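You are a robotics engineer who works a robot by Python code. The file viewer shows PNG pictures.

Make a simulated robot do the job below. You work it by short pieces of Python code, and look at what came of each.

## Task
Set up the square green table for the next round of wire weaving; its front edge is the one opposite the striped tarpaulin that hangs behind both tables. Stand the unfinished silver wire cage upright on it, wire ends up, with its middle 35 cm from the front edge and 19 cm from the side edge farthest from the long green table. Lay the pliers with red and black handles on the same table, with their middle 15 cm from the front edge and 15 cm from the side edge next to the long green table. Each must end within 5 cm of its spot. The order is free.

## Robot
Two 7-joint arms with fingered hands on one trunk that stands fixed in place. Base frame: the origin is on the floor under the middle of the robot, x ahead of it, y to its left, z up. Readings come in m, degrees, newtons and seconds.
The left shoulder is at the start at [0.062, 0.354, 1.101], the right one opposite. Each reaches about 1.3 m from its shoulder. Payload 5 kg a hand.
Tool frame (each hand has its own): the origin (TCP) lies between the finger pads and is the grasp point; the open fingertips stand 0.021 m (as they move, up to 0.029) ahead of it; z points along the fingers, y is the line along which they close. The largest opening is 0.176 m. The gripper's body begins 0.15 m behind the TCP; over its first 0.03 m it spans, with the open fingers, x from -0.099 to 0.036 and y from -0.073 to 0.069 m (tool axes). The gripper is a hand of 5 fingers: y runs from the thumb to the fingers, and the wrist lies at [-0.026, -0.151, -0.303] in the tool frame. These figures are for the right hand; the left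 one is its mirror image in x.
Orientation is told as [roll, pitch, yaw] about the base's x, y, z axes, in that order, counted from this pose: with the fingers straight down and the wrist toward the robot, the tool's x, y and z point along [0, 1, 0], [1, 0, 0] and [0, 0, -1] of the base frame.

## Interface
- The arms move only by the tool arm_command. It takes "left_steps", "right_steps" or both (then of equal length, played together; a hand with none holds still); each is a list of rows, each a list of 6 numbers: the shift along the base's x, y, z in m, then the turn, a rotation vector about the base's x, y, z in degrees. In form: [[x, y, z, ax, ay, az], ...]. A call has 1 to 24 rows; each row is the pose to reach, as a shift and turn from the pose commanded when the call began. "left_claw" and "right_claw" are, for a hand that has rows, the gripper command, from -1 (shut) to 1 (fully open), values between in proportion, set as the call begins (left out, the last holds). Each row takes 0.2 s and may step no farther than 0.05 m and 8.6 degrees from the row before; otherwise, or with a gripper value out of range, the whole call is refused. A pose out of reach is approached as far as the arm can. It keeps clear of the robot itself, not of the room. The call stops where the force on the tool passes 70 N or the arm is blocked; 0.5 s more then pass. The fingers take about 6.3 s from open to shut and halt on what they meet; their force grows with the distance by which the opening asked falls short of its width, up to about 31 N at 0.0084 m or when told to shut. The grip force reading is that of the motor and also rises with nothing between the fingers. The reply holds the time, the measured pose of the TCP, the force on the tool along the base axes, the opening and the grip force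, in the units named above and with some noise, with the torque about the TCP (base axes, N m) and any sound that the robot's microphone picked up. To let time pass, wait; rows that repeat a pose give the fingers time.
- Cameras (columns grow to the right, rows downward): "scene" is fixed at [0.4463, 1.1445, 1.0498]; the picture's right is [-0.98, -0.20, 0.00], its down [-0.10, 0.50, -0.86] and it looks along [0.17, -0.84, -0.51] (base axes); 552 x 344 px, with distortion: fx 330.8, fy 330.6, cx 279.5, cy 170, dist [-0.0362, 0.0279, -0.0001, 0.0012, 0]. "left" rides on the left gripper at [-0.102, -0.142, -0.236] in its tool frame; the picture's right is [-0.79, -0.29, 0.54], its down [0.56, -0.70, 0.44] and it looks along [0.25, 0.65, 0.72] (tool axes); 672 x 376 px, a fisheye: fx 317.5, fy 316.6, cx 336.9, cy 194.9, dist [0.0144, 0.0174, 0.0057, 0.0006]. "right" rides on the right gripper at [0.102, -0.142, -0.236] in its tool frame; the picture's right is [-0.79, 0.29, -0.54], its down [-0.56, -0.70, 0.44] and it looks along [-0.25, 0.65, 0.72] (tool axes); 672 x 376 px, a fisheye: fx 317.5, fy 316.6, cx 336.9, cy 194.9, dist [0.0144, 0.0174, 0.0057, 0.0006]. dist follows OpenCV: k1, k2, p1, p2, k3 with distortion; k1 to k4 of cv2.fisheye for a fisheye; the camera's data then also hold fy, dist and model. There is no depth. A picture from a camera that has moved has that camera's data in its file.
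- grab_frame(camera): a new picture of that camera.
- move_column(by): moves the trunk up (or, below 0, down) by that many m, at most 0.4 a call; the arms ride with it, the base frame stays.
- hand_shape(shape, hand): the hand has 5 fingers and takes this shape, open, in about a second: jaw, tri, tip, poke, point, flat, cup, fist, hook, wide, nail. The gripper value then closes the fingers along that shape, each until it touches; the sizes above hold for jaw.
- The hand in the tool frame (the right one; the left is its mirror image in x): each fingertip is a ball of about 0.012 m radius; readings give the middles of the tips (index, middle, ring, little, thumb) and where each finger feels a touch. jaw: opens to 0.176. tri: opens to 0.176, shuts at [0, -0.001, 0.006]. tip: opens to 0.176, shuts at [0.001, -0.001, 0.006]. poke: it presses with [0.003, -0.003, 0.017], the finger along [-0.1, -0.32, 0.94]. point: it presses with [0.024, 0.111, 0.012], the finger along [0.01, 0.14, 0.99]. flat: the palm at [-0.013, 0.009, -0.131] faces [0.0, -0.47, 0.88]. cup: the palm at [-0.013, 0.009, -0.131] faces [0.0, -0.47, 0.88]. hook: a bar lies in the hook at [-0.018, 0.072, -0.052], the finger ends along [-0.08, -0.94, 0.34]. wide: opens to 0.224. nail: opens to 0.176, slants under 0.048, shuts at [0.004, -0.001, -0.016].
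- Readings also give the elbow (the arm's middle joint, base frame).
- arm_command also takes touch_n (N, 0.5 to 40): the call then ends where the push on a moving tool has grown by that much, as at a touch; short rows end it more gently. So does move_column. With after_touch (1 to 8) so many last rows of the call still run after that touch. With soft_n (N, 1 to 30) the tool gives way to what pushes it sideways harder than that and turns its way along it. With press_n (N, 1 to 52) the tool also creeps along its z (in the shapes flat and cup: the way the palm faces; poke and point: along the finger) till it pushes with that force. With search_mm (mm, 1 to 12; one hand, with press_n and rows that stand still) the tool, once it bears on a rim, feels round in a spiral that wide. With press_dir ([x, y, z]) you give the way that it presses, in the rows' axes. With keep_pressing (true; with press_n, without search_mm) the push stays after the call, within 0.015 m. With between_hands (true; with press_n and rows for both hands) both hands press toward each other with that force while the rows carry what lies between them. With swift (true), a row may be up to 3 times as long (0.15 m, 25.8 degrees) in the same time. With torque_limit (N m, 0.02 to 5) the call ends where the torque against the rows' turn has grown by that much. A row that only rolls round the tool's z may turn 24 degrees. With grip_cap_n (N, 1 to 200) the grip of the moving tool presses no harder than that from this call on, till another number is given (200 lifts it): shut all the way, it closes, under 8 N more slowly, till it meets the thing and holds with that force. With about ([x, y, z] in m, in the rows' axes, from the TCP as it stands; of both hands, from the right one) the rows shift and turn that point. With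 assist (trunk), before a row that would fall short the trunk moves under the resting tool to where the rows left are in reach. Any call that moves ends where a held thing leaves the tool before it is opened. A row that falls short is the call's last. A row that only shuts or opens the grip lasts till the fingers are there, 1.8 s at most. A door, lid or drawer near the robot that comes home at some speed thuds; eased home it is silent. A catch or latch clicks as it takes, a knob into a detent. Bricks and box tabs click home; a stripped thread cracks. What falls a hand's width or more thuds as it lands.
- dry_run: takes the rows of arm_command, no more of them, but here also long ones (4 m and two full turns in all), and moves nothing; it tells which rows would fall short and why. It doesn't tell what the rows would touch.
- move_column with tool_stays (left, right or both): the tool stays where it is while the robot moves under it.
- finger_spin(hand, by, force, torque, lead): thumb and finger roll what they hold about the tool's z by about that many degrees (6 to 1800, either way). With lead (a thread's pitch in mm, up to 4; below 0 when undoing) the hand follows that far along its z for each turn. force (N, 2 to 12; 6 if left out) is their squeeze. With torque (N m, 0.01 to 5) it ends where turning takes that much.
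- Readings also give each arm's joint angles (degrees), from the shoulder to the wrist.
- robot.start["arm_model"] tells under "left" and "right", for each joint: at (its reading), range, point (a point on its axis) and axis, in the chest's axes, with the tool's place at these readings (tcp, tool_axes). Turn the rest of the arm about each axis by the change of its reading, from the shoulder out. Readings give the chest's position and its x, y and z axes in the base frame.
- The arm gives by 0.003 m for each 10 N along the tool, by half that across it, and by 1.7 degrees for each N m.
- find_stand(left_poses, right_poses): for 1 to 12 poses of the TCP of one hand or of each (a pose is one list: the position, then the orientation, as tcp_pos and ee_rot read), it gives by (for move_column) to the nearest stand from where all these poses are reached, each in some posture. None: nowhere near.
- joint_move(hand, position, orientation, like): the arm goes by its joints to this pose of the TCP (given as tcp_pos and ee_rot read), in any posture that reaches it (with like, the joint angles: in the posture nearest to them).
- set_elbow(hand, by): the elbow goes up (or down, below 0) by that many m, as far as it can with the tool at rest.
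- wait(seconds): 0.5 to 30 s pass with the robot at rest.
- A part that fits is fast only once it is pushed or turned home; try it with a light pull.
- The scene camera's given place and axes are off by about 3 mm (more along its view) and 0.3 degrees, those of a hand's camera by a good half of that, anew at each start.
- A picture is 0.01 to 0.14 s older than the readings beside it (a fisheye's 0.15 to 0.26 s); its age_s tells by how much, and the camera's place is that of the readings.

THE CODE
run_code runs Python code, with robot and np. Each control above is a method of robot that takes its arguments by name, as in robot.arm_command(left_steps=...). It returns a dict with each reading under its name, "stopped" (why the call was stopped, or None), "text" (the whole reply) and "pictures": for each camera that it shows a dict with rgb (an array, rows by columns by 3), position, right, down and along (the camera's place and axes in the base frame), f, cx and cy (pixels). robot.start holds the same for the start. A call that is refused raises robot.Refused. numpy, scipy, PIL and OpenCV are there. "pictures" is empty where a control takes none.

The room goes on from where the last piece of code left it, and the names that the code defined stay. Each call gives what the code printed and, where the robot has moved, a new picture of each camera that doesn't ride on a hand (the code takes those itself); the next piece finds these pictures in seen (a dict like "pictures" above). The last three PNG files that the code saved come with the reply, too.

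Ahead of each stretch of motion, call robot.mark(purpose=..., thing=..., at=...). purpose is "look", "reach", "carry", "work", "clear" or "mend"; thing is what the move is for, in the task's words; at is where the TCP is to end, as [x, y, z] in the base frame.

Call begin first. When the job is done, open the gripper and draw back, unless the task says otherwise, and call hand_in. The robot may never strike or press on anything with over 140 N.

Request:
begin()

```text
The code runs in /workdir/runs/start0.
t: 0.0
left_tcp_pos: [0.535, 0.5927, 0.8005]
left_ee_rot: [0.1, 0.1, 0.1]
left_contact_force: [-0.6, 0.2, 0.3]
left_moment: [-0.01, -0.01, 0.02]
left_width: 0.1757
left_grip_force: 0.1
left_shape: jaw
left_fingertips: [[-0.0104, 0.1004, 0.0059], [0.018, 0.0999, 0.0067], [0.0479, 0.1009, 0.0005], [0.0753, 0.0977, -0.0316], [0.0, -0.1007, 0.0042]]
left_joint angles: [-4.4, 56.4, 35.9, 139.3, 61.4, -92.6, 24.8]
left_elbow: [0.0249, 0.7825, 0.8428]
right_tcp_pos: [0.8584, -0.0476, 0.799]
right_ee_rot: [0.0, 0.2, 0.0]
right_contact_force: [0.6, 0.1, 0.7]
right_moment: [0.02, -0.03, 0.03]
right_width: 0.1756
right_grip_force: 0.1
right_shape: jaw
right_fingertips: [[0.0107, 0.1002, 0.0063], [-0.0196, 0.1002, 0.008], [-0.0483, 0.1004, 0.0002], [-0.0752, 0.0987, -0.0321], [0.0003, -0.1006, 0.0046]]
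right_joint angles: [62.3, 3.4, -38.4, 97.2, 12.4, -106.6, 40.5]
right_elbow: [0.475, -0.3645, 0.8211]
trunk travel left (down, up): [-0.262, 0.539]
chest position: [0.0592, -0.0007, 1.1026]
chest axes: [[0.9837, -0.0003, -0.18], [0.0002, 1.0, -0.0001], [0.18, 0.0001, 0.9837]]
at 0 s; pictures: scene
```

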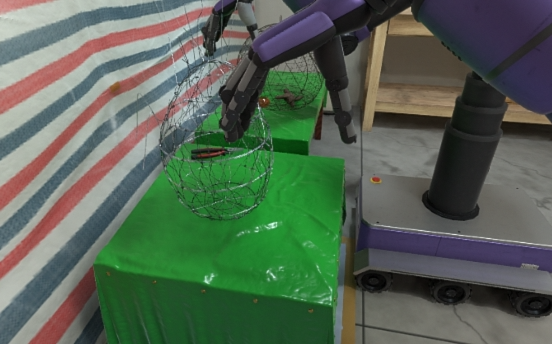

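```python
from PIL import Image
import cv2
print(robot.start.keys())
print(robot.start['arm_model'])
P={}
for c in ['scene','left','right']:
    r=robot.grab_frame(camera=c)
    p=r['pictures'][c]; P[c]=p
    print(c,{k:v for k,v in p.items() if k!='rgb'})
    im=Image.fromarray(p['rgb']); im=im.resize((im.width*2,im.height*2),Image.LANCZOS); im.save(f'{c}0.png')
```

```text
dict_keys(['stopped', 'text', 't', 'left_tcp_pos', 'left_ee_rot', 'left_contact_force', 'left_moment', 'left_width', 'left_grip_force', 'left_shape', 'left_fingertips', 'left_joint angles', 'left_elbow', 'right_tcp_pos', 'right_ee_rot', 'right_contact_force', 'right_moment', 'right_width', 'right_grip_force', 'right_shape', 'right_fingertips', 'right_joint angles', 'right_elbow', 'trunk travel left (down, up)', 'chest position', 'chest axes', 'pictures', 'arm_model'])
{'left': {'at': [-4.39, 56.39, 35.93, 139.28, 61.4, -92.58, 24.83], 'range': [[-66.0, 170.0], [-23.0, 147.0], [-147.0, 147.0], [2.0, 144.0], [-164.0, 164.0], [-115.0, 115.0], [-172.0, 172.0]], 'point': [[0.0043, 0.2682, -0.0016], [0.0043, 0.354, -0.0016], [-0.0008, 0.4787, -0.0843], [0.0179, 0.7817, -0.2613], [0.125, 0.7489, -0.1585], [0.3046, 0.6175, 0.0621], [0.3455, 0.6176, 0.0253]], 'axis': [[0.0, -1.0, -0.0001], [0.9981, 0.0, -0.0622], [0.0345, -0.8328, 0.5524], [0.5436, -0.4482, -0.7096], [-0.5732, 0.4193, -0.704], [-0.2781, -0.9077, -0.3143], [-0.7442, -0.0033, 0.668]], 'slides': [False, False, False, False, False, False, False], 'tcp': [0.5108, 0.5923, -0.206], 'tool_axes': [[-0.0026, 1.0, 0.002], [0.9813, 0.0022, 0.1923], [0.1923, 0.0025, -0.9813]]}, 'right': {'at': [62.29, 3.45, -38.39, 97.17, 12.42, -106.6, 40.54], 'range': [[-66.0, 170.0], [-23.0, 147.0], [-147.0, 147.0], [2.0, 144.0], [-164.0, 164.0], [-115.0, 115.0], [-172.0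, 172.0]], 'point': [[0.0043, -0.2685, -0.0016], [0.0043, -0.3543, -0.0016], [0.1377, -0.3633, -0.0693], [0.463, -0.3615, -0.202], [0.5376, -0.269, -0.1072], [0.6233, -0.074, 0.1226], [0.6643, -0.074, 0.0859]], 'axis': [[0.0, -1.0, -0.0001], [-0.4523, 0.0001, -0.8919], [0.8902, -0.0601, -0.4515], [0.2389, -0.7824, 0.5751], [0.2737, 0.6225, 0.7332], [0.4336, -0.7603, 0.4836], [0.7446, 0.0001, -0.6675]], 'slides': [False, False, False, False, False, False, False], 'tcp': [0.8296, -0.0477, -0.1453], 'tool_axes': [[0.0003, 1.0, 0.0004], [0.9812, -0.0004, 0.1929], [0.1929, 0.0004, -0.9812]]}}
scene {'position': array([0.4463, 1.1445, 1.0498]), 'right': array([-0.9793, -0.2025,  0.    ]), 'down': array([-0.1042,  0.5038, -0.8575]), 'along': array([ 0.1737, -0.8398, -0.5144]), 'f': 330.8, 'cx': 279.5, 'cy': 170.0, 'fy': 330.6, 'dist': array([-0.0362,  0.0279, -0.0001,  0.0012,  0.    ]), 'model': 'radial', 'age_s': 0.097}
left {'position': array([0.3946, 0.4898, 1.0373]), 'right': array([-0.2846, -0.7906, -0.5421]), 'down': array([-0.705 ,  0.5558, -0.4406]), 'along': array([ 0.6496,  0.2568, -0.7156]), 'f': 317.5, 'cx': 336.9, 'cy': 194.9, 'fy': 316.6, 'dist': array([0.0144, 0.0174, 0.0057, 0.0006]), 'model': 'fisheye', 'age_s': 0.224}
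right {'position': array([0.7182, 0.0545, 1.0354]), 'right': array([ 0.2871, -0.7913,  0.5398]), 'down': array([-0.7024, -0.557 , -0.443 ]), 'along': array([ 0.6512, -0.2521, -0.7157]), 'f': 317.5, 'cx': 336.9, 'cy': 194.9, 'fy': 316.6, 'dist': array([0.0144, 0.0174, 0.0057, 0.0006]), 'model': 'fisheye', 'age_s': 0.168}
at 0 s; pictures: scene0.png, left0.png, right0.png
```

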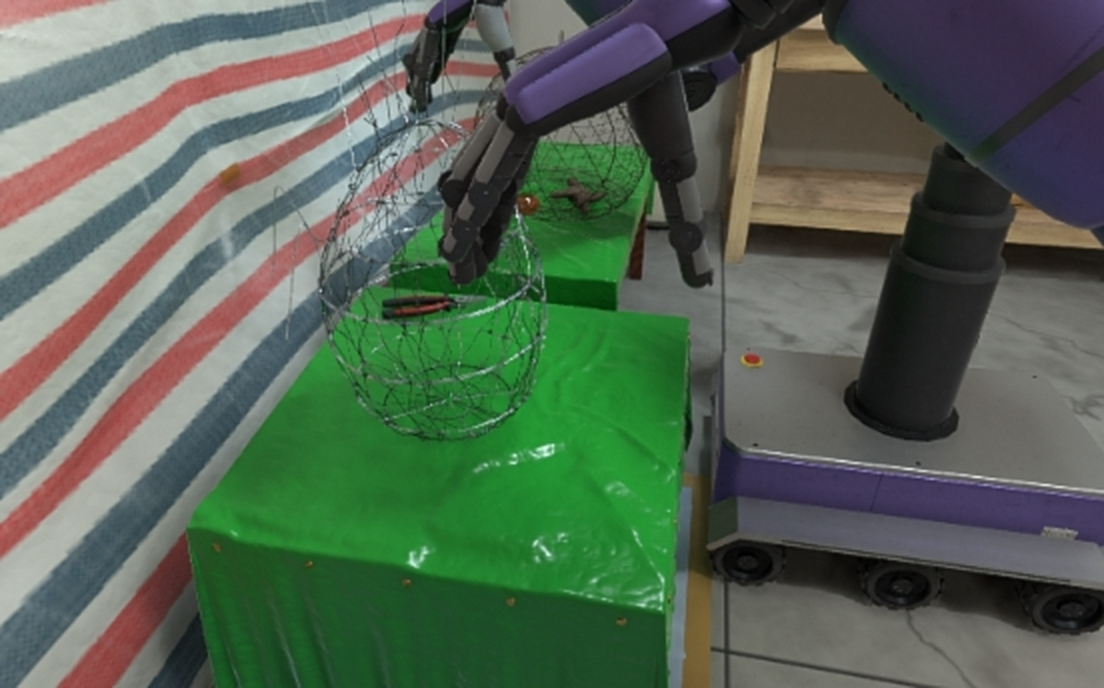

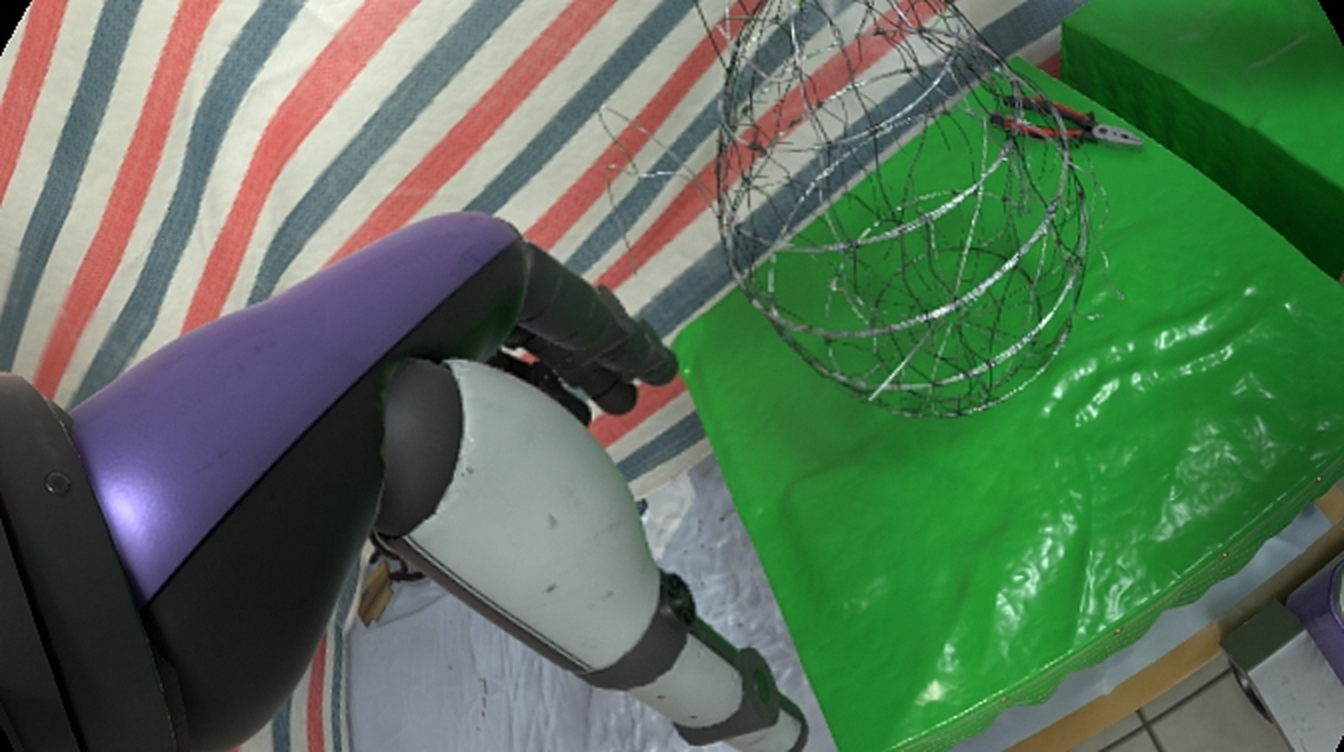

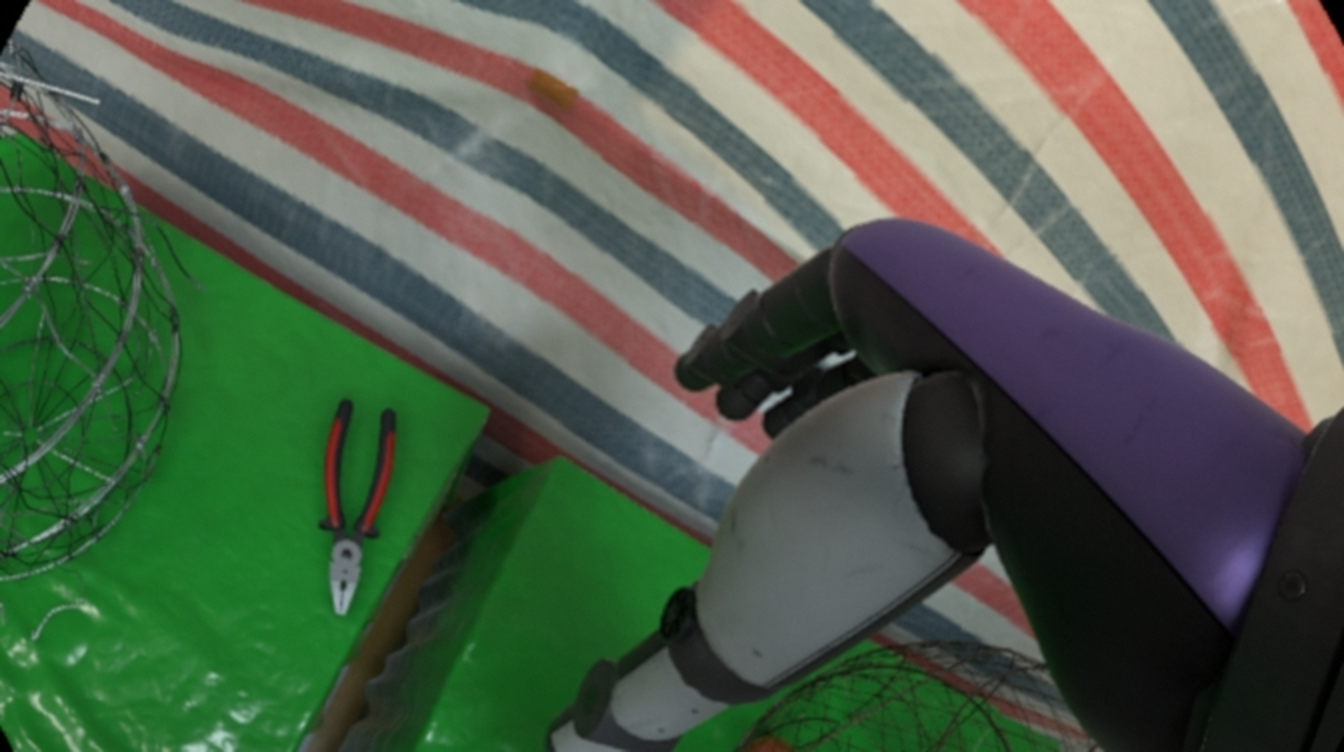

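```python
def ray(p,uv):
    K=np.array([[p['f'],0,p['cx']],[0,p['fy'],p['cy']],[0,0,1.]])
    pt=np.array(uv,float).reshape(1,1,2)
    if p['model']=='fisheye':
        x=(uv[0]-p['cx'])/p['f']; y=(uv[1]-p['cy'])/p['fy']; rd=np.hypot(x,y); th=rd; k=p['dist']
        for _ in range(30): th=rd/(1+k[0]*th**2+k[1]*th**4+k[2]*th**6+k[3]*th**8)
        s=np.sin(th)/max(rd,1e-9); d=x*s*p['right']+y*s*p['down']+np.cos(th)*p['along']
    else:
        n=cv2.undistortPoints(pt,K,np.array(p['dist']))[0,0]
        d=n[0]*p['right']+n[1]*p['down']+p['along']
    return np.array(p['position']),d/np.linalg.norm(d)
def proj(p,X):
    X=np.atleast_2d(X)-p['position']
    c=np.stack([X@p['right'],X@p['down'],X@p['along']],1)
    k=p['dist']
    if p['model']=='fisheye':
        r=np.hypot(c[:,0],c[:,1]); th=np.arctan2(r,c[:,2]); td=th*(1+k[0]*th**2+k[1]*th**4+k[2]*th**6+k[3]*th**8)
        s=td/np.maximum(r,1e-9)
        return np.stack([p['f']*c[:,0]*s+p['cx'],p['fy']*c[:,1]*s+p['cy']],1)
    x=c[:,0]/c[:,2];y=c[:,1]/c[:,2];r2=x*x+y*y
    rad=1+k[0]*r2+k[1]*r2**2+k[4]*r2**3
    xd=x*rad+2*k[2]*x*y+k[3]*(r2+2*x*x); yd=y*rad+k[2]*(r2+2*y*y)+2*k[3]*x*y
    return np.stack([p['f']*xd+p['cx'],p['fy']*yd+p['cy']],1)
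def tri(obs):
    A=np.zeros((3,3));b=np.zeros(3);R=[]
    for p,uv in obs:
        o,d=ray(p,uv);M=np.eye(3)-np.outer(d,d);A+=M;b+=M@o;R.append((o,M))
    X=np.linalg.solve(A,b)
    return X.round(4),[round(float(np.linalg.norm(M@(X-o))),4) for o,M in R]
def onz(p,uv,z):
    o,d=ray(p,uv);return (o+d*(z-o[2])/d[2]).round(4)
h=lambda u,v:((u+.5)/2-.5,(v+.5)/2-.5)
S,L,R=P['scene'],P['left'],P['right']
print('tip',tri([(S,h(487,298)),(L,h(1143,142)),(R,h(341,613))]))
print('h1',tri([(S,h(383,314)),(L,h(993,120)),(R,h(347,402))]))
print('h2',tri([(S,h(383,303)),(L,h(1006,100)),(R,h(389,411))]))
print('BL',tri([(S,h(190,525)),(L,h(676,338))]))
print('BR',tri([(L,h(1015,58)),(R,h(489,408))]))
def crop(p,box,s,name):
    im=Image.fromarray(p['rgb']).crop(box); im.resize((im.width*s,im.height*s),Image.BICUBIC).save(name)
crop(S,(120,0,320,240),5,'a.png')
crop(L,(290,0,590,220),4,'b.png')
crop(R,(0,0,260,376),3,'c.png')
```

```text
tip (array([0.8127, 0.0534, 0.4625]), [0.0032, 0.0028, 0.0026])
h1 (array([0.9843, 0.1546, 0.4618]), [0.0024, 0.0033, 0.0019])
h2 (array([1.0018, 0.1159, 0.4624]), [0.0023, 0.0029, 0.0016])
BL (array([1.0124, 0.6727, 0.4396]), [0.0023, 0.0023])
BR (array([1.0742, 0.0339, 0.4522]), [0.0009, 0.0009])
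at 0 s; pictures: a.png, b.png, c.png
```

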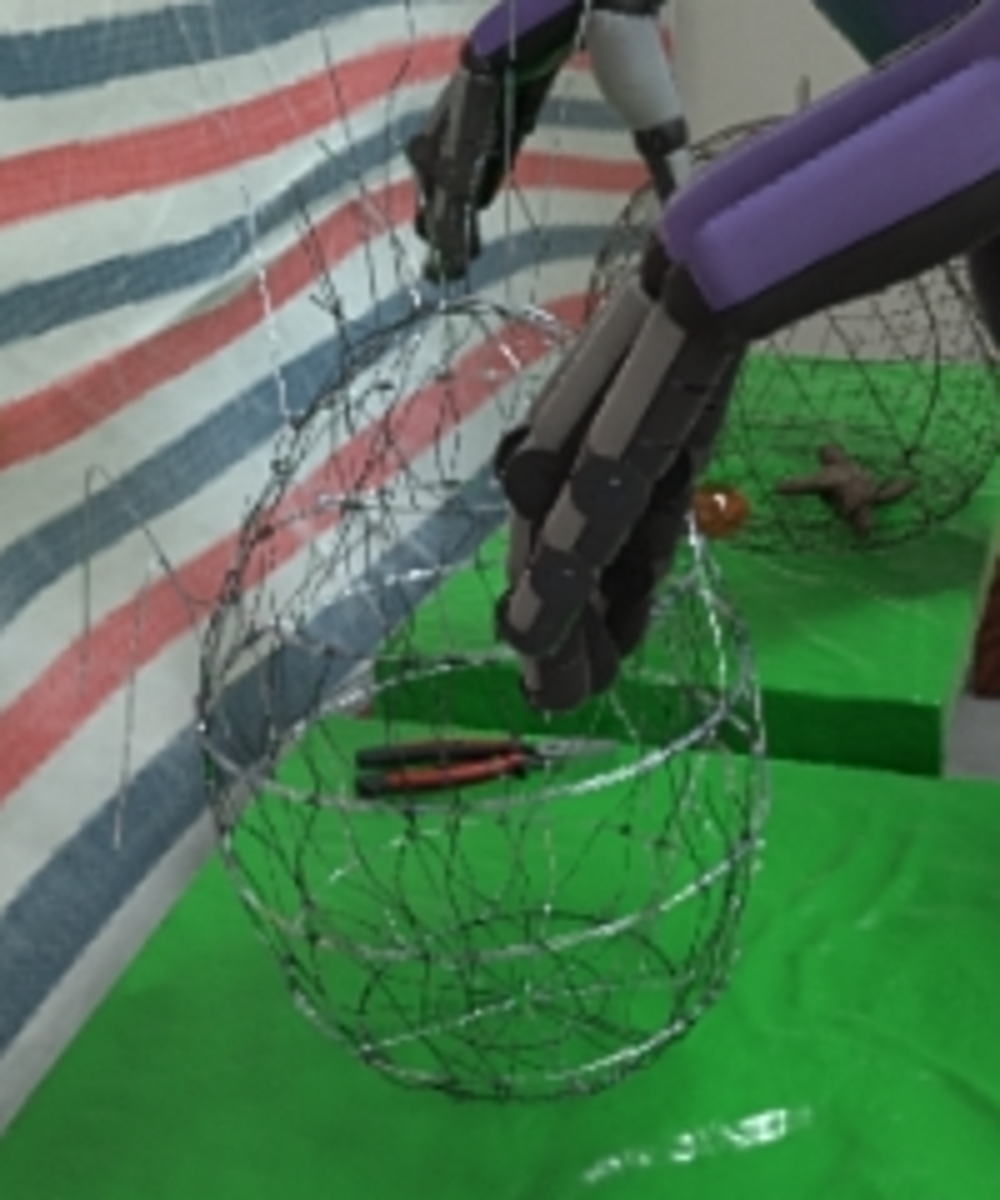

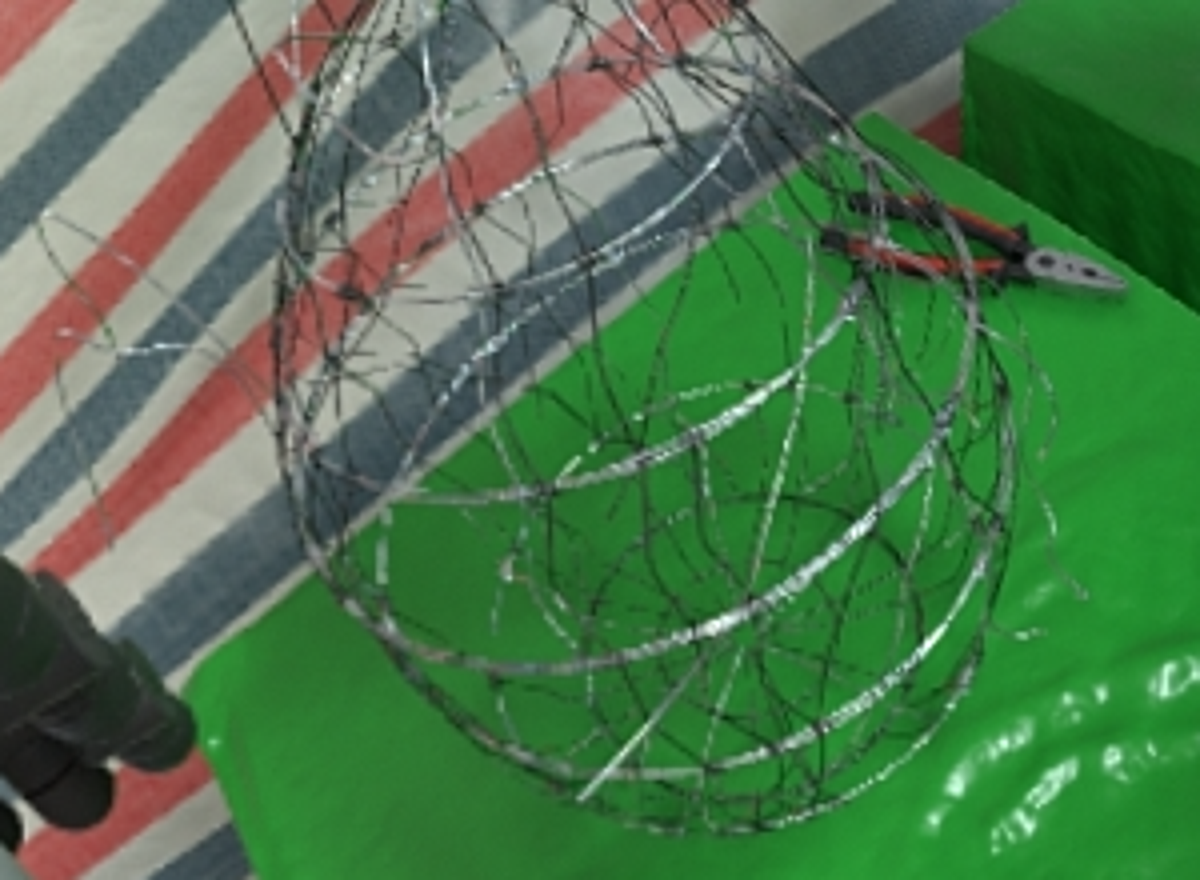

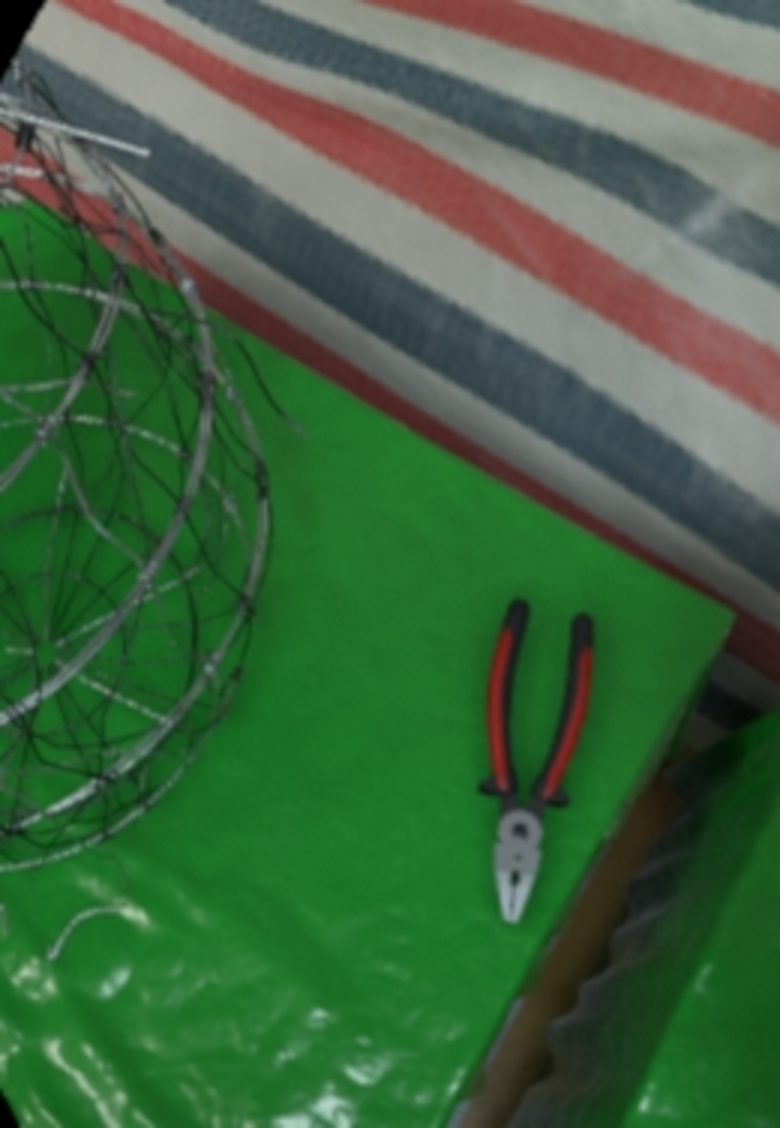

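```python
def ortho(p,z,x0=0.3,x1=1.15,y0=-0.15,y1=0.8,res=0.001,grid=True):
    xs=np.arange(x1,x0,-res); ys=np.arange(y1,y0,-res)
    XX,YY=np.meshgrid(xs,ys,indexing='ij')
    uv=proj(p,np.stack([XX.ravel(),YY.ravel(),np.full(XX.size,z)],1)).astype(np.float32)
    im=cv2.remap(p['rgb'],uv[:,0].reshape(XX.shape),uv[:,1].reshape(XX.shape),cv2.INTER_CUBIC)
    if grid:
        for x in np.arange(np.ceil(x0*10)/10,x1,0.1):
            r=int(round((x1-x)/res)); cv2.line(im,(0,r),(im.shape[1],r),(255,255,0),1); cv2.putText(im,f'{x:.1f}',(2,r-2),0,0.5,(255,255,255),1)
        for y in np.arange(np.ceil(y0*10)/10,y1,0.1):
            c=int(round((y1-y)/res)); cv2.line(im,(c,0),(c,im.shape[0]),(255,255,0),1); cv2.putText(im,f'{y:.1f}',(c+2,14),0,0.5,(255,255,255),1)
    return im
for n,p in zip('abc',(S,L,R)): Image.fromarray(ortho(p,0.452)).save(n+'.png')
```

```text
at 0 s; pictures: a.png, b.png, c.png
```

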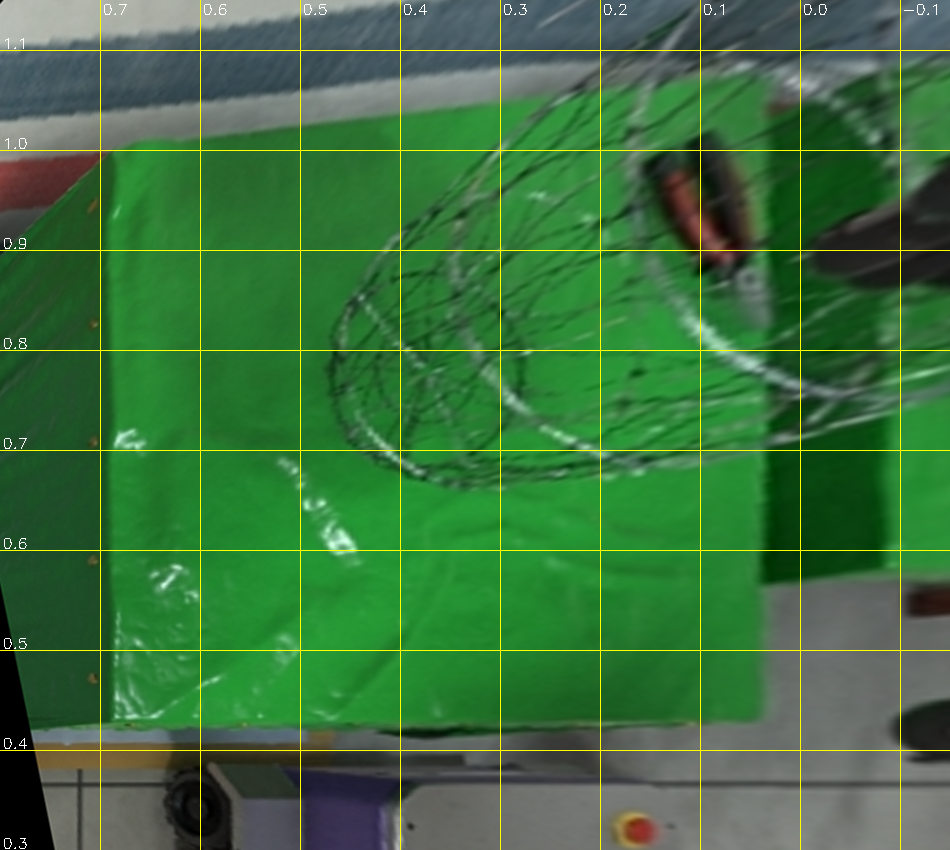

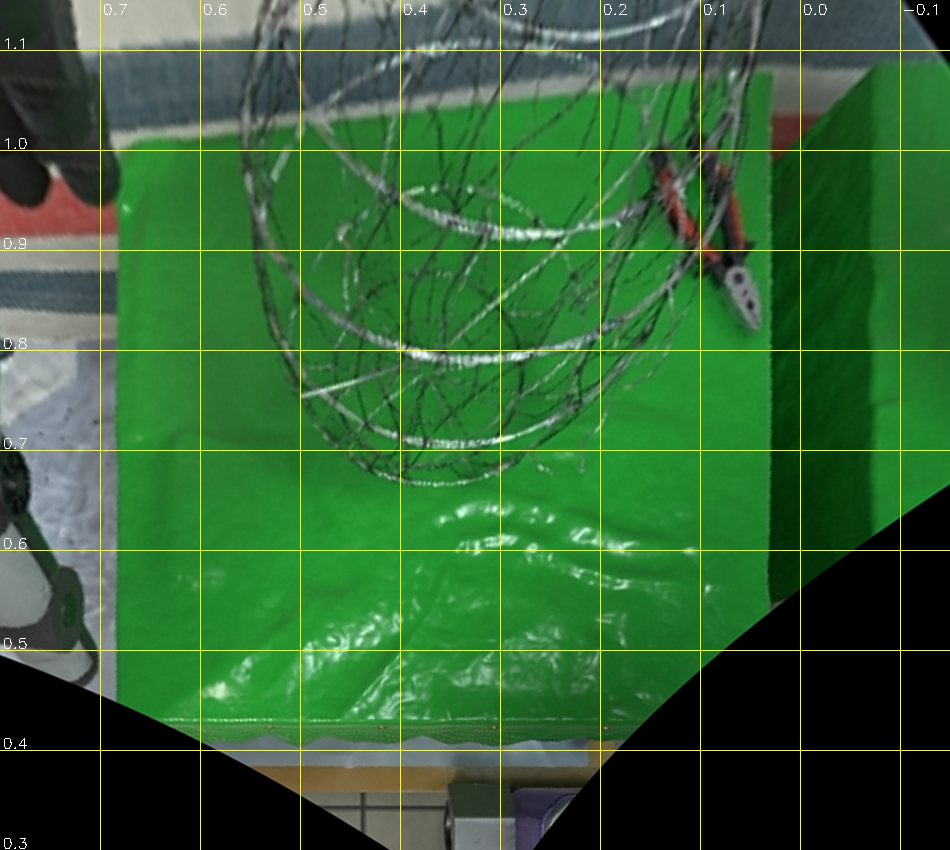

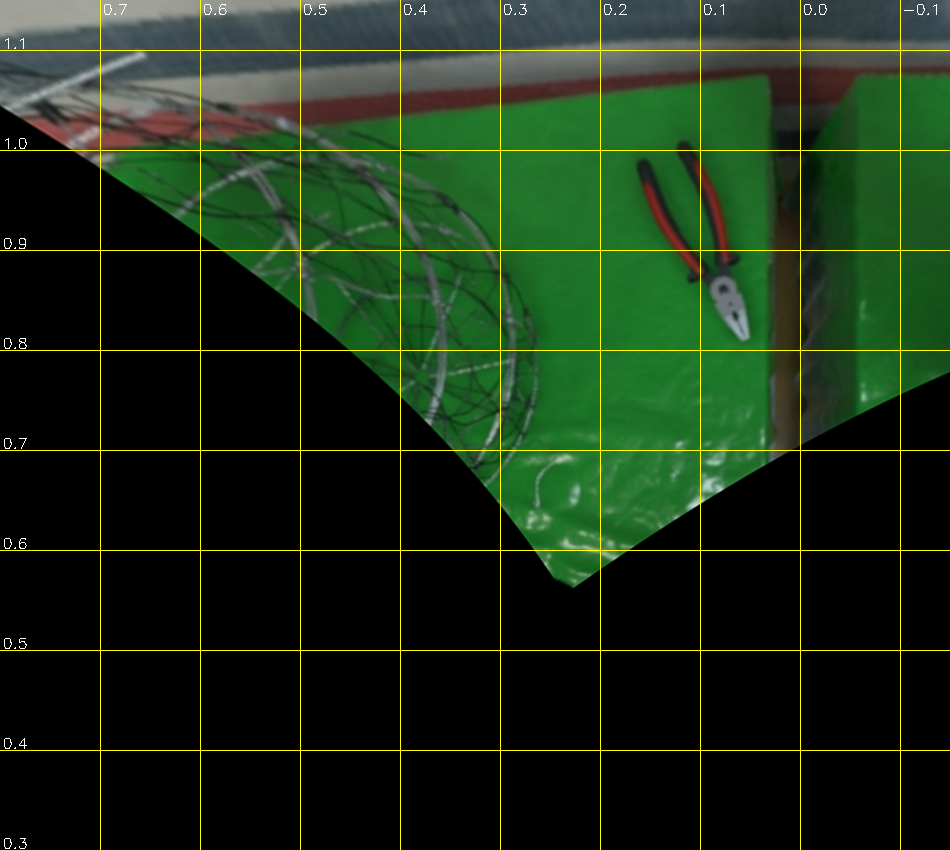

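```python
def avg(c,n=6):
    ims=[]
    for i in range(n):
        p=robot.grab_frame(camera=c)['pictures'][c]; ims.append(p['rgb'].astype(float))
    p=dict(p); p['rgb']=np.mean(ims,0).round().astype(np.uint8); return p
S=avg('scene');L=avg('left');R=avg('right')
def virt(p,target,fov=50,W=1000,H=1000):
    a=np.array(target)-p['position'];a/=np.linalg.norm(a)
    r=np.cross(a,[0,0,1.]);r/=np.linalg.norm(r);d=np.cross(a,r)
    f=W/2/np.tan(np.radians(fov/2))
    u,v=np.meshgrid(np.arange(W),np.arange(H))
    D=a+((u.ravel()-W/2)/f)[:,None]*r+((v.ravel()-H/2)/f)[:,None]*d
    uv=proj(p,p['position']+D).astype(np.float32)
    im=cv2.remap(p['rgb'],uv[:,0].reshape(H,W),uv[:,1].reshape(H,W),cv2.INTER_CUBIC)
    return dict(rgb=im,position=p['position'],right=r,down=d,along=a,f=f,fy=f,cx=W/2,cy=H/2,dist=np.zeros(5),model='radial')
def rings(p,rs,name,c=(0.778,0.372)):
    im=p['rgb'].copy()
    t=np.linspace(0,2*np.pi,73)
    for z,r in rs:
        uv=proj(p,np.stack([c[0]+r*np.cos(t),c[1]+r*np.sin(t),z+0*t],1))
        for q in uv: cv2.circle(im,tuple(int(a) for a in q),1,(255,255,0),-1)
        q=proj(p,[c[0],c[1],z])[0]; cv2.circle(im,tuple(int(a) for a in q),3,(255,0,255),-1); cv2.putText(im,f'{z:.2f}',tuple(int(a) for a in q),0,0.5,(255,0,255),1)
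    Image.fromarray(im).save(name)
VS=virt(S,[0.778,0.372,0.72],45,1000,1100);VL=virt(L,[0.778,0.372,0.66],55);VR=virt(R,[0.778,0.372,0.6],55)
rs=[(0.452,0.1),(0.55,0.14),(0.65,0.15),(0.75,0.12),(0.85,0.07),(1.0,0.001)]
rings(VS,rs,'a.png');rings(VL,rs,'b.png');rings(VR,rs,'c.png')
```

```text
at 0 s; pictures: a.png, b.png, c.png
```

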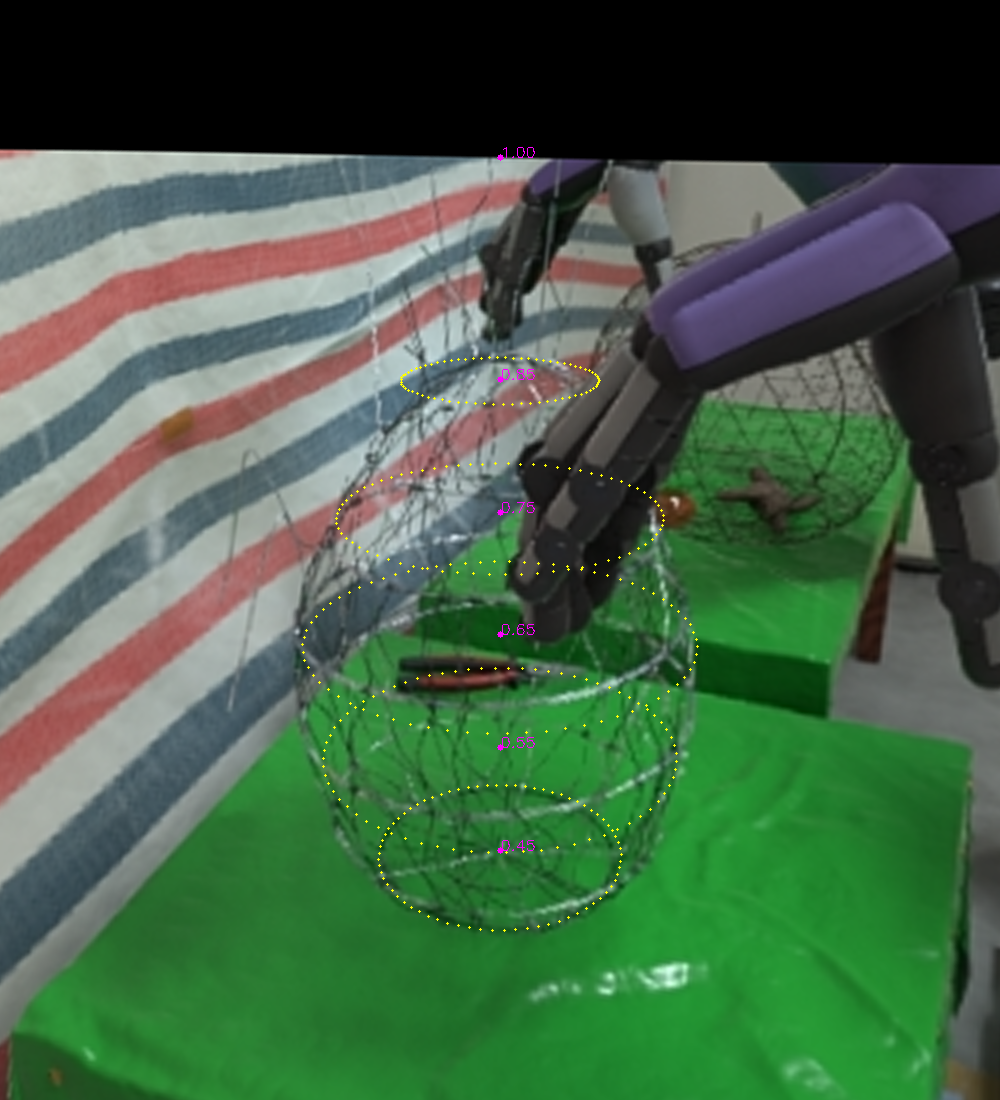

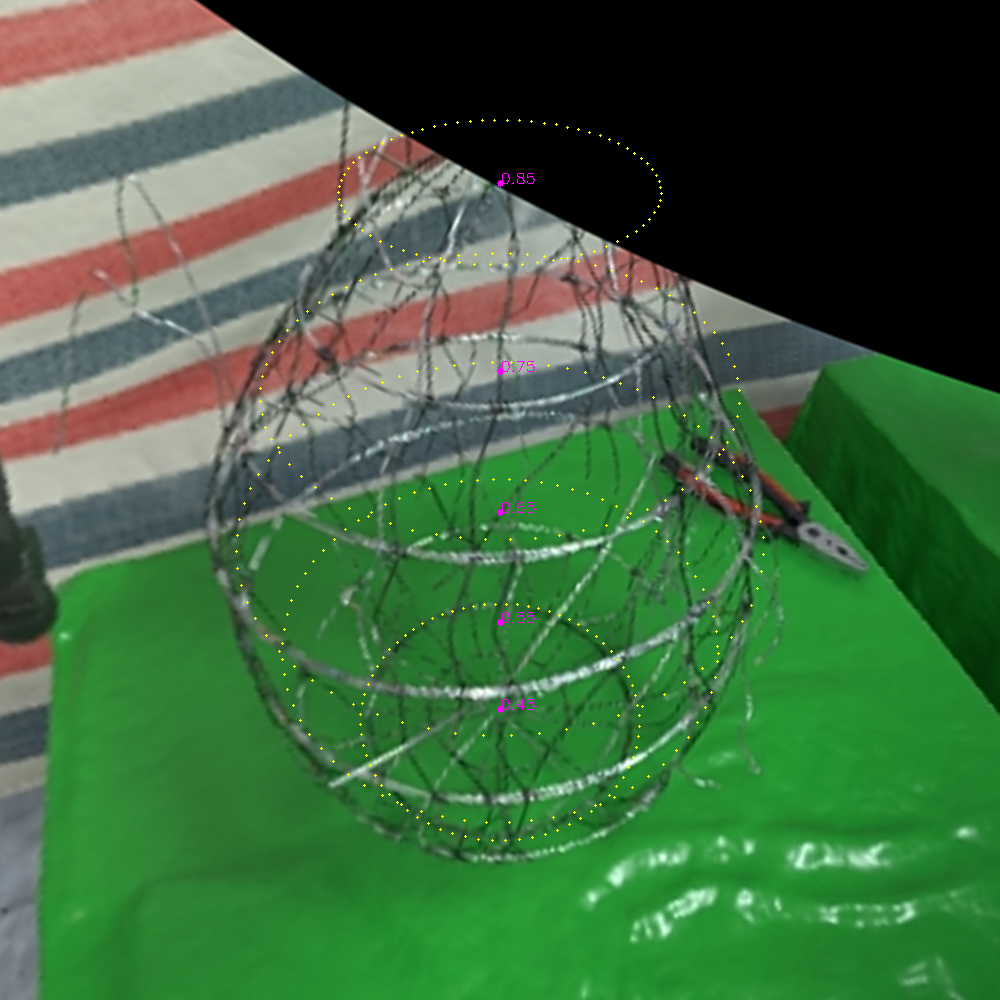

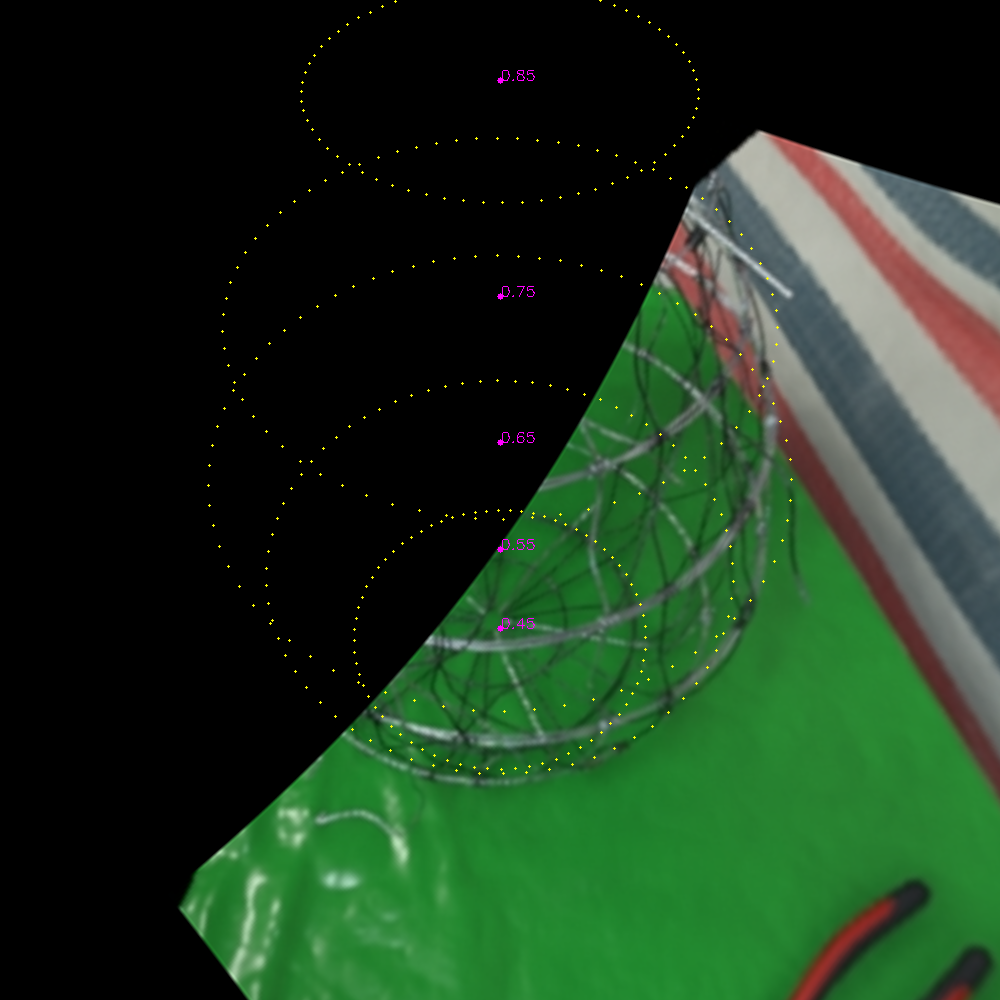

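```python
C=np.array([0.775,0.378])
def show(n,obs):
    X,e=tri(obs);d=X[:2]-C;print(n,X,e,'r %.3f ang %.0f'%(np.hypot(*d),np.degrees(np.arctan2(d[1],d[0]))))
show('w1 peak',[(VS,(248,452)),(VL,(128,178))])
show('w1 end',[(VS,(222,590)),(VL,(135,305))])
show('w2 peak',[(VS,(280,515)),(VL,(97,272))])
show('w2 end',[(VS,(230,710)),(VL,(60,450))])
for a in [(757,772),(715,785),(757,662)]:
    for b in [(318,820),(808,603),(790,296),(415,810)]:
        show(f'{a}{b}',[(VL,a),(VR,b)])
show('tape',[(S,h(229,176)),(R,h(553,90))])
V1=virt(L,[0.76,0.24,0.58],25);V2=virt(R,[0.76,0.26,0.56],35);V3=virt(S,[0.76,0.36,0.6],28)
for n,v in zip('abc',(V1,V2,V3)):
    im=v['rgb'].astype(float); bl=cv2.GaussianBlur(im,(0,0),8); Image.fromarray(np.clip(im+1.5*(im-bl),0,255).astype(np.uint8)).save(n+'.png')
```

```text
w1 peak [0.8832 0.532  0.8281] [0.0001, 0.0001] r 0.188 ang 55
w1 end [0.9024 0.549  0.7414] [0.0051, 0.0051] r 0.213 ang 53
w2 peak [0.8473 0.5546 0.7988] [0.0006, 0.0006] r 0.191 ang 68
w2 end [0.8605 0.6052 0.6866] [0.0017, 0.0017] r 0.243 ang 69
(757, 772)(318, 820) [0.652  0.2437 0.506 ] [0.0002, 0.0002] r 0.182 ang -132
(757, 772)(808, 603) [0.7741 0.2522 0.5823] [0.143, 0.143] r 0.126 ang -90
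(757, 772)(790, 296) [0.72   0.2996 0.7365] [0.1624, 0.1624] r 0.096 ang -125
(757, 772)(415, 810) [0.6869 0.2383 0.4738] [0.0209, 0.0209] r 0.165 ang -122
(715, 785)(318, 820) [0.6557 0.258  0.4823] [0.0089, 0.0089] r 0.169 ang -135
(715, 785)(808, 603) [0.7885 0.2678 0.5517] [0.143, 0.143] r 0.111 ang -83
(715, 785)(790, 296) [0.7273 0.314  0.7233] [0.1636, 0.1636] r 0.080 ang -127
(715, 785)(415, 810) [0.6933 0.2533 0.4436] [0.0126, 0.0126] r 0.149 ang -123
(757, 662)(318, 820) [0.6723 0.2305 0.5734] [0.0161, 0.0161] r 0.180 ang -125
(757, 662)(808, 603) [0.8033 0.237  0.5952] [0.1122, 0.1122] r 0.144 ang -79
(757, 662)(790, 296) [0.7463 0.2866 0.7375] [0.1385, 0.1385] r 0.096 ang -107
(757, 662)(415, 810) [0.705  0.2248 0.5447] [0.0013, 0.0013] r 0.168 ang -115
tape [1.235  0.1633 0.7107] [0.0004, 0.0004] r 0.508 ang -25
at 0 s; pictures: a.png, b.png, c.png
```

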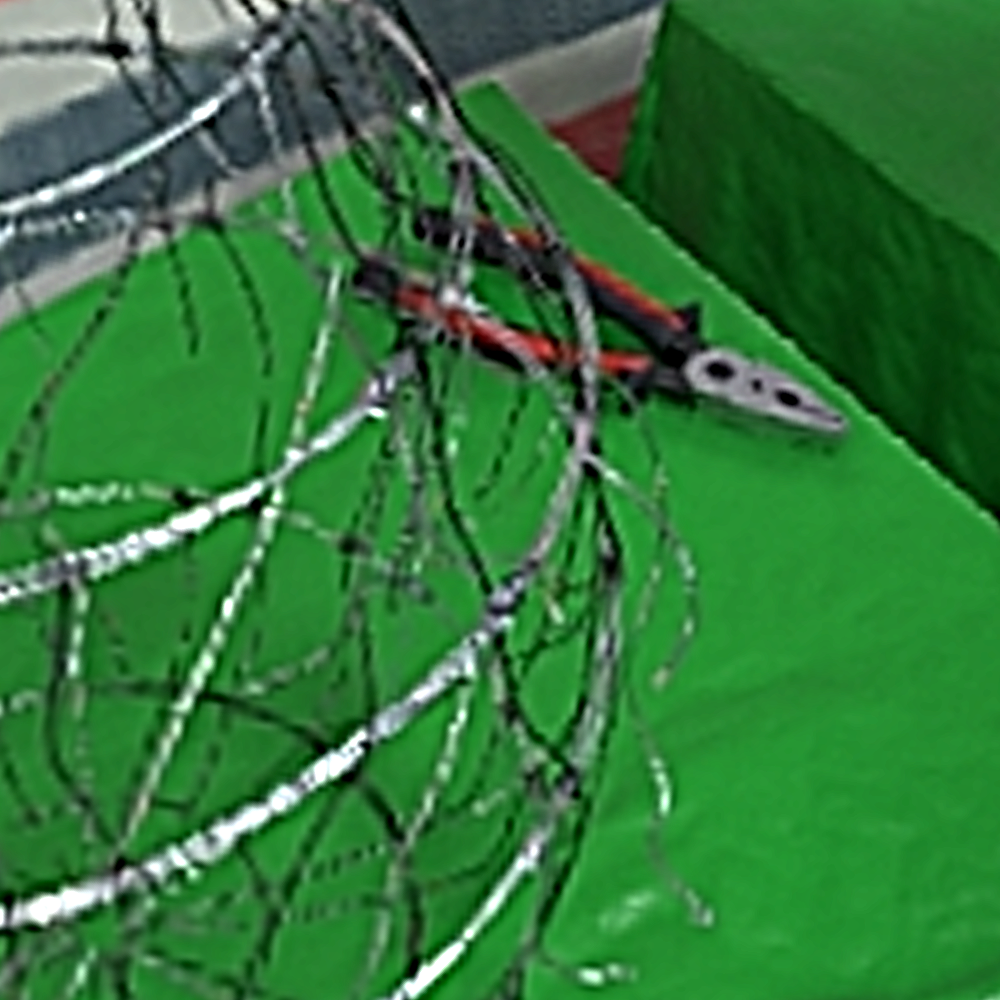

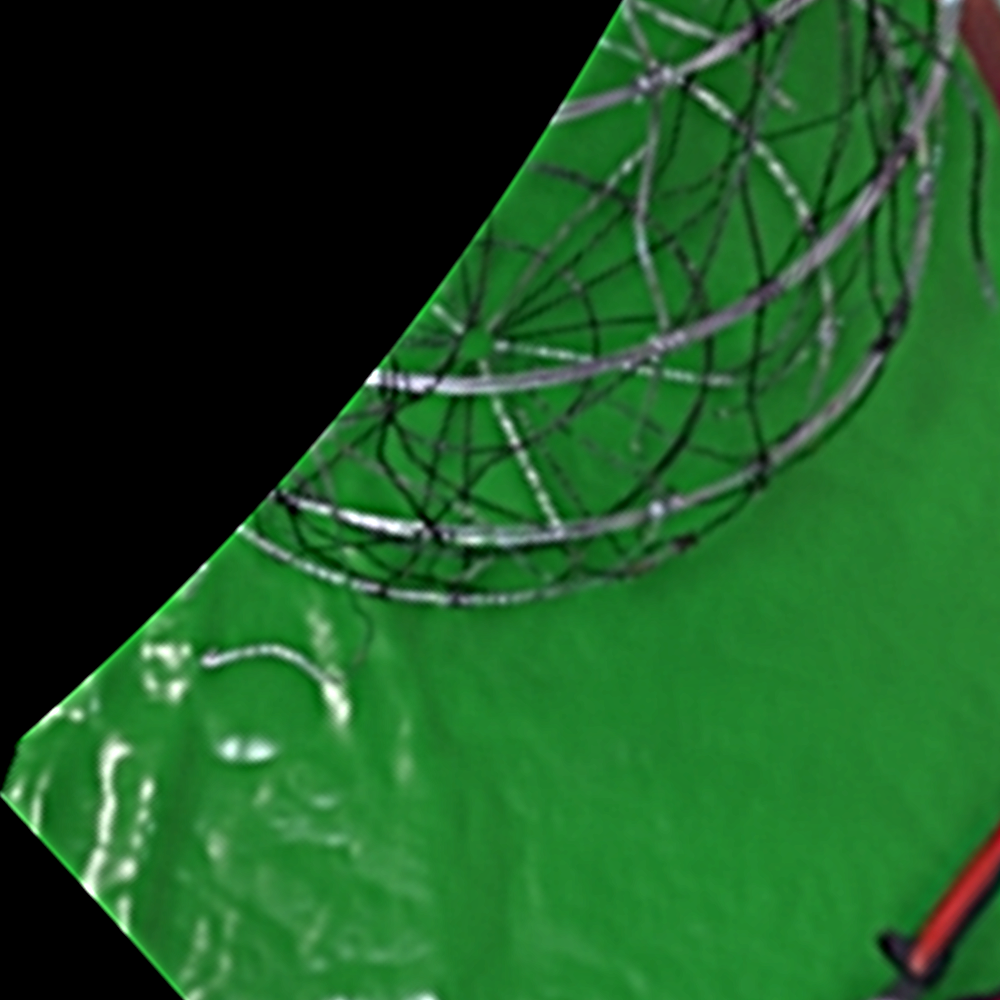

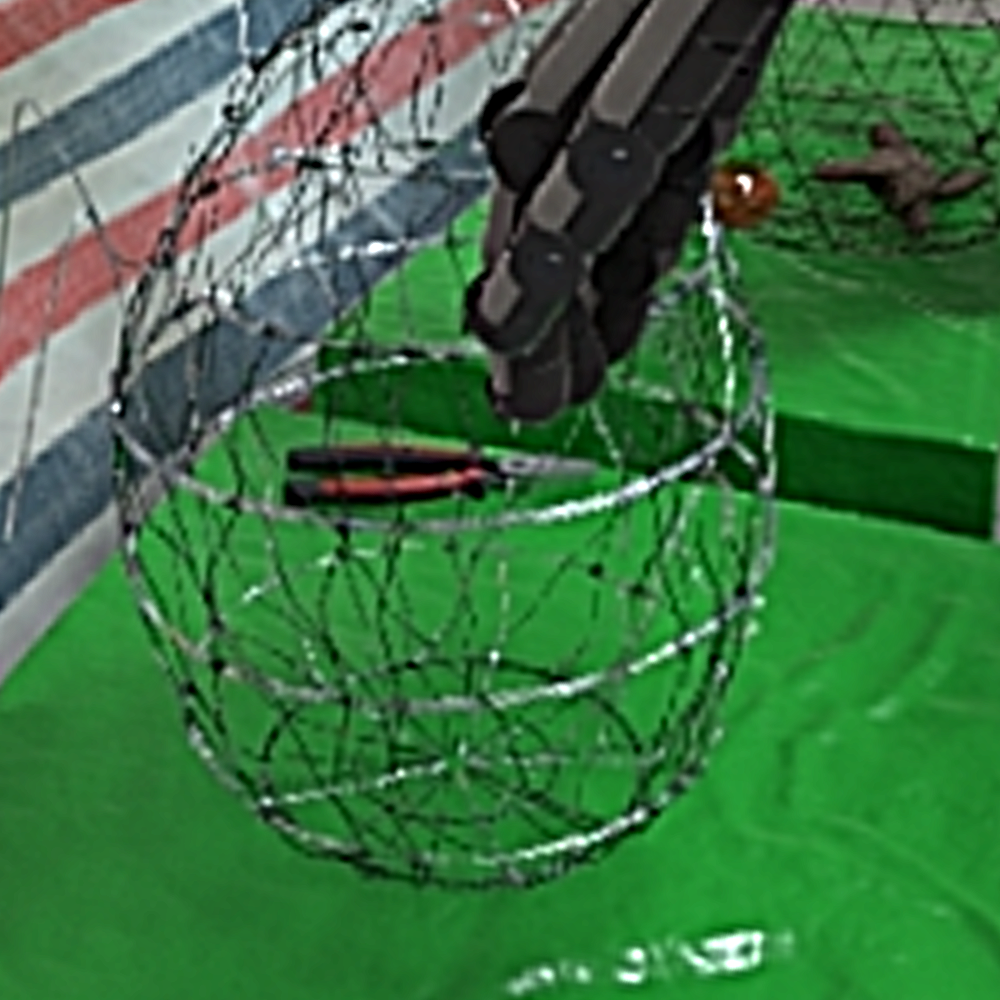

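```python
from scipy.spatial.transform import Rotation as Rot, Slerp
show('base centre',[(V3,(460,765)),(V2,(478,345)),(VL,(492,712))])
R0=np.array([[0,1,0],[1,0,0],[0,0,-1.]]).T
def rpy2R(rpy): return Rot.from_euler('xyz',rpy,degrees=True).as_matrix()@R0
def R2rpy(M): return Rot.from_matrix(M@R0.T).as_euler('xyz',degrees=True)
ft=np.array([0,0.88,0.47]);ft/=np.linalg.norm(ft); nt=np.array([0,-ft[2],ft[1]])
def palmpose(hand,c,az,pitch,rad,z,off=0.04):
    a=np.radians(az);p=np.radians(pitch)
    f=np.array([np.cos(a)*np.cos(p),np.sin(a)*np.cos(p),-np.sin(p)])
    n=np.array([-np.sin(a),np.cos(a),0])*(1 if hand=='right' else -1)
    M=np.stack([np.cross(f,n),f,n],1)@np.stack([np.cross(ft,nt),ft,nt],1).T
    pt=np.array([-0.013 if hand=='right' else 0.013,0.009,-0.131])+off*ft
    X=np.array([c[0],c[1],z])-n*rad
    return X-M@pt,M
def pl(p): return [float(v) for v in np.r_[p[0],R2rpy(p[1])].round(4)]
C=np.array([0.775,0.379]);T=np.array([0.778,0.495])
for az in (20,30):
  for pitch in (15,30,45):
    lp=[pl(palmpose('left',c,az,pitch,r,0.64)) for c in (C,T) for r in (0.153,0.21)]
    rp=[pl(palmpose('right',c,az,pitch,r,0.64)) for c in (C,T) for r in (0.153,0.21)]
    print(az,pitch,robot.find_stand(left_poses=lp,right_poses=rp)['text'])
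for yaw in (114,-66):
    print(yaw,robot.find_stand(right_poses=[[0.91,0.098,0.47,0,0,yaw],[0.91,0.098,0.55,0,0,yaw]])['text'])
for yaw in (114,90,45,0,-66):
    print(yaw,robot.find_stand(right_poses=[[0.578,0.183,0.47,0,0,yaw],[0.578,0.183,0.55,0,0,yaw]])['text'])
```

```text
base centre [0.7751 0.3779 0.4541] [0.0005, 0.001, 0.0014] r 0.000 ang -45
20 15 by: -0.2
20 30 by: -0.2
20 45 by: -0.2
30 15 by: -0.1
30 30 by: -0.2
30 45 by: -0.2
114 by: None
-66 by: None
114 by: -0.1
90 by: 0.0
45 by: 0.0
0 by: 0.0
-66 by: -0.1
at 0 s; pictures: scene
```

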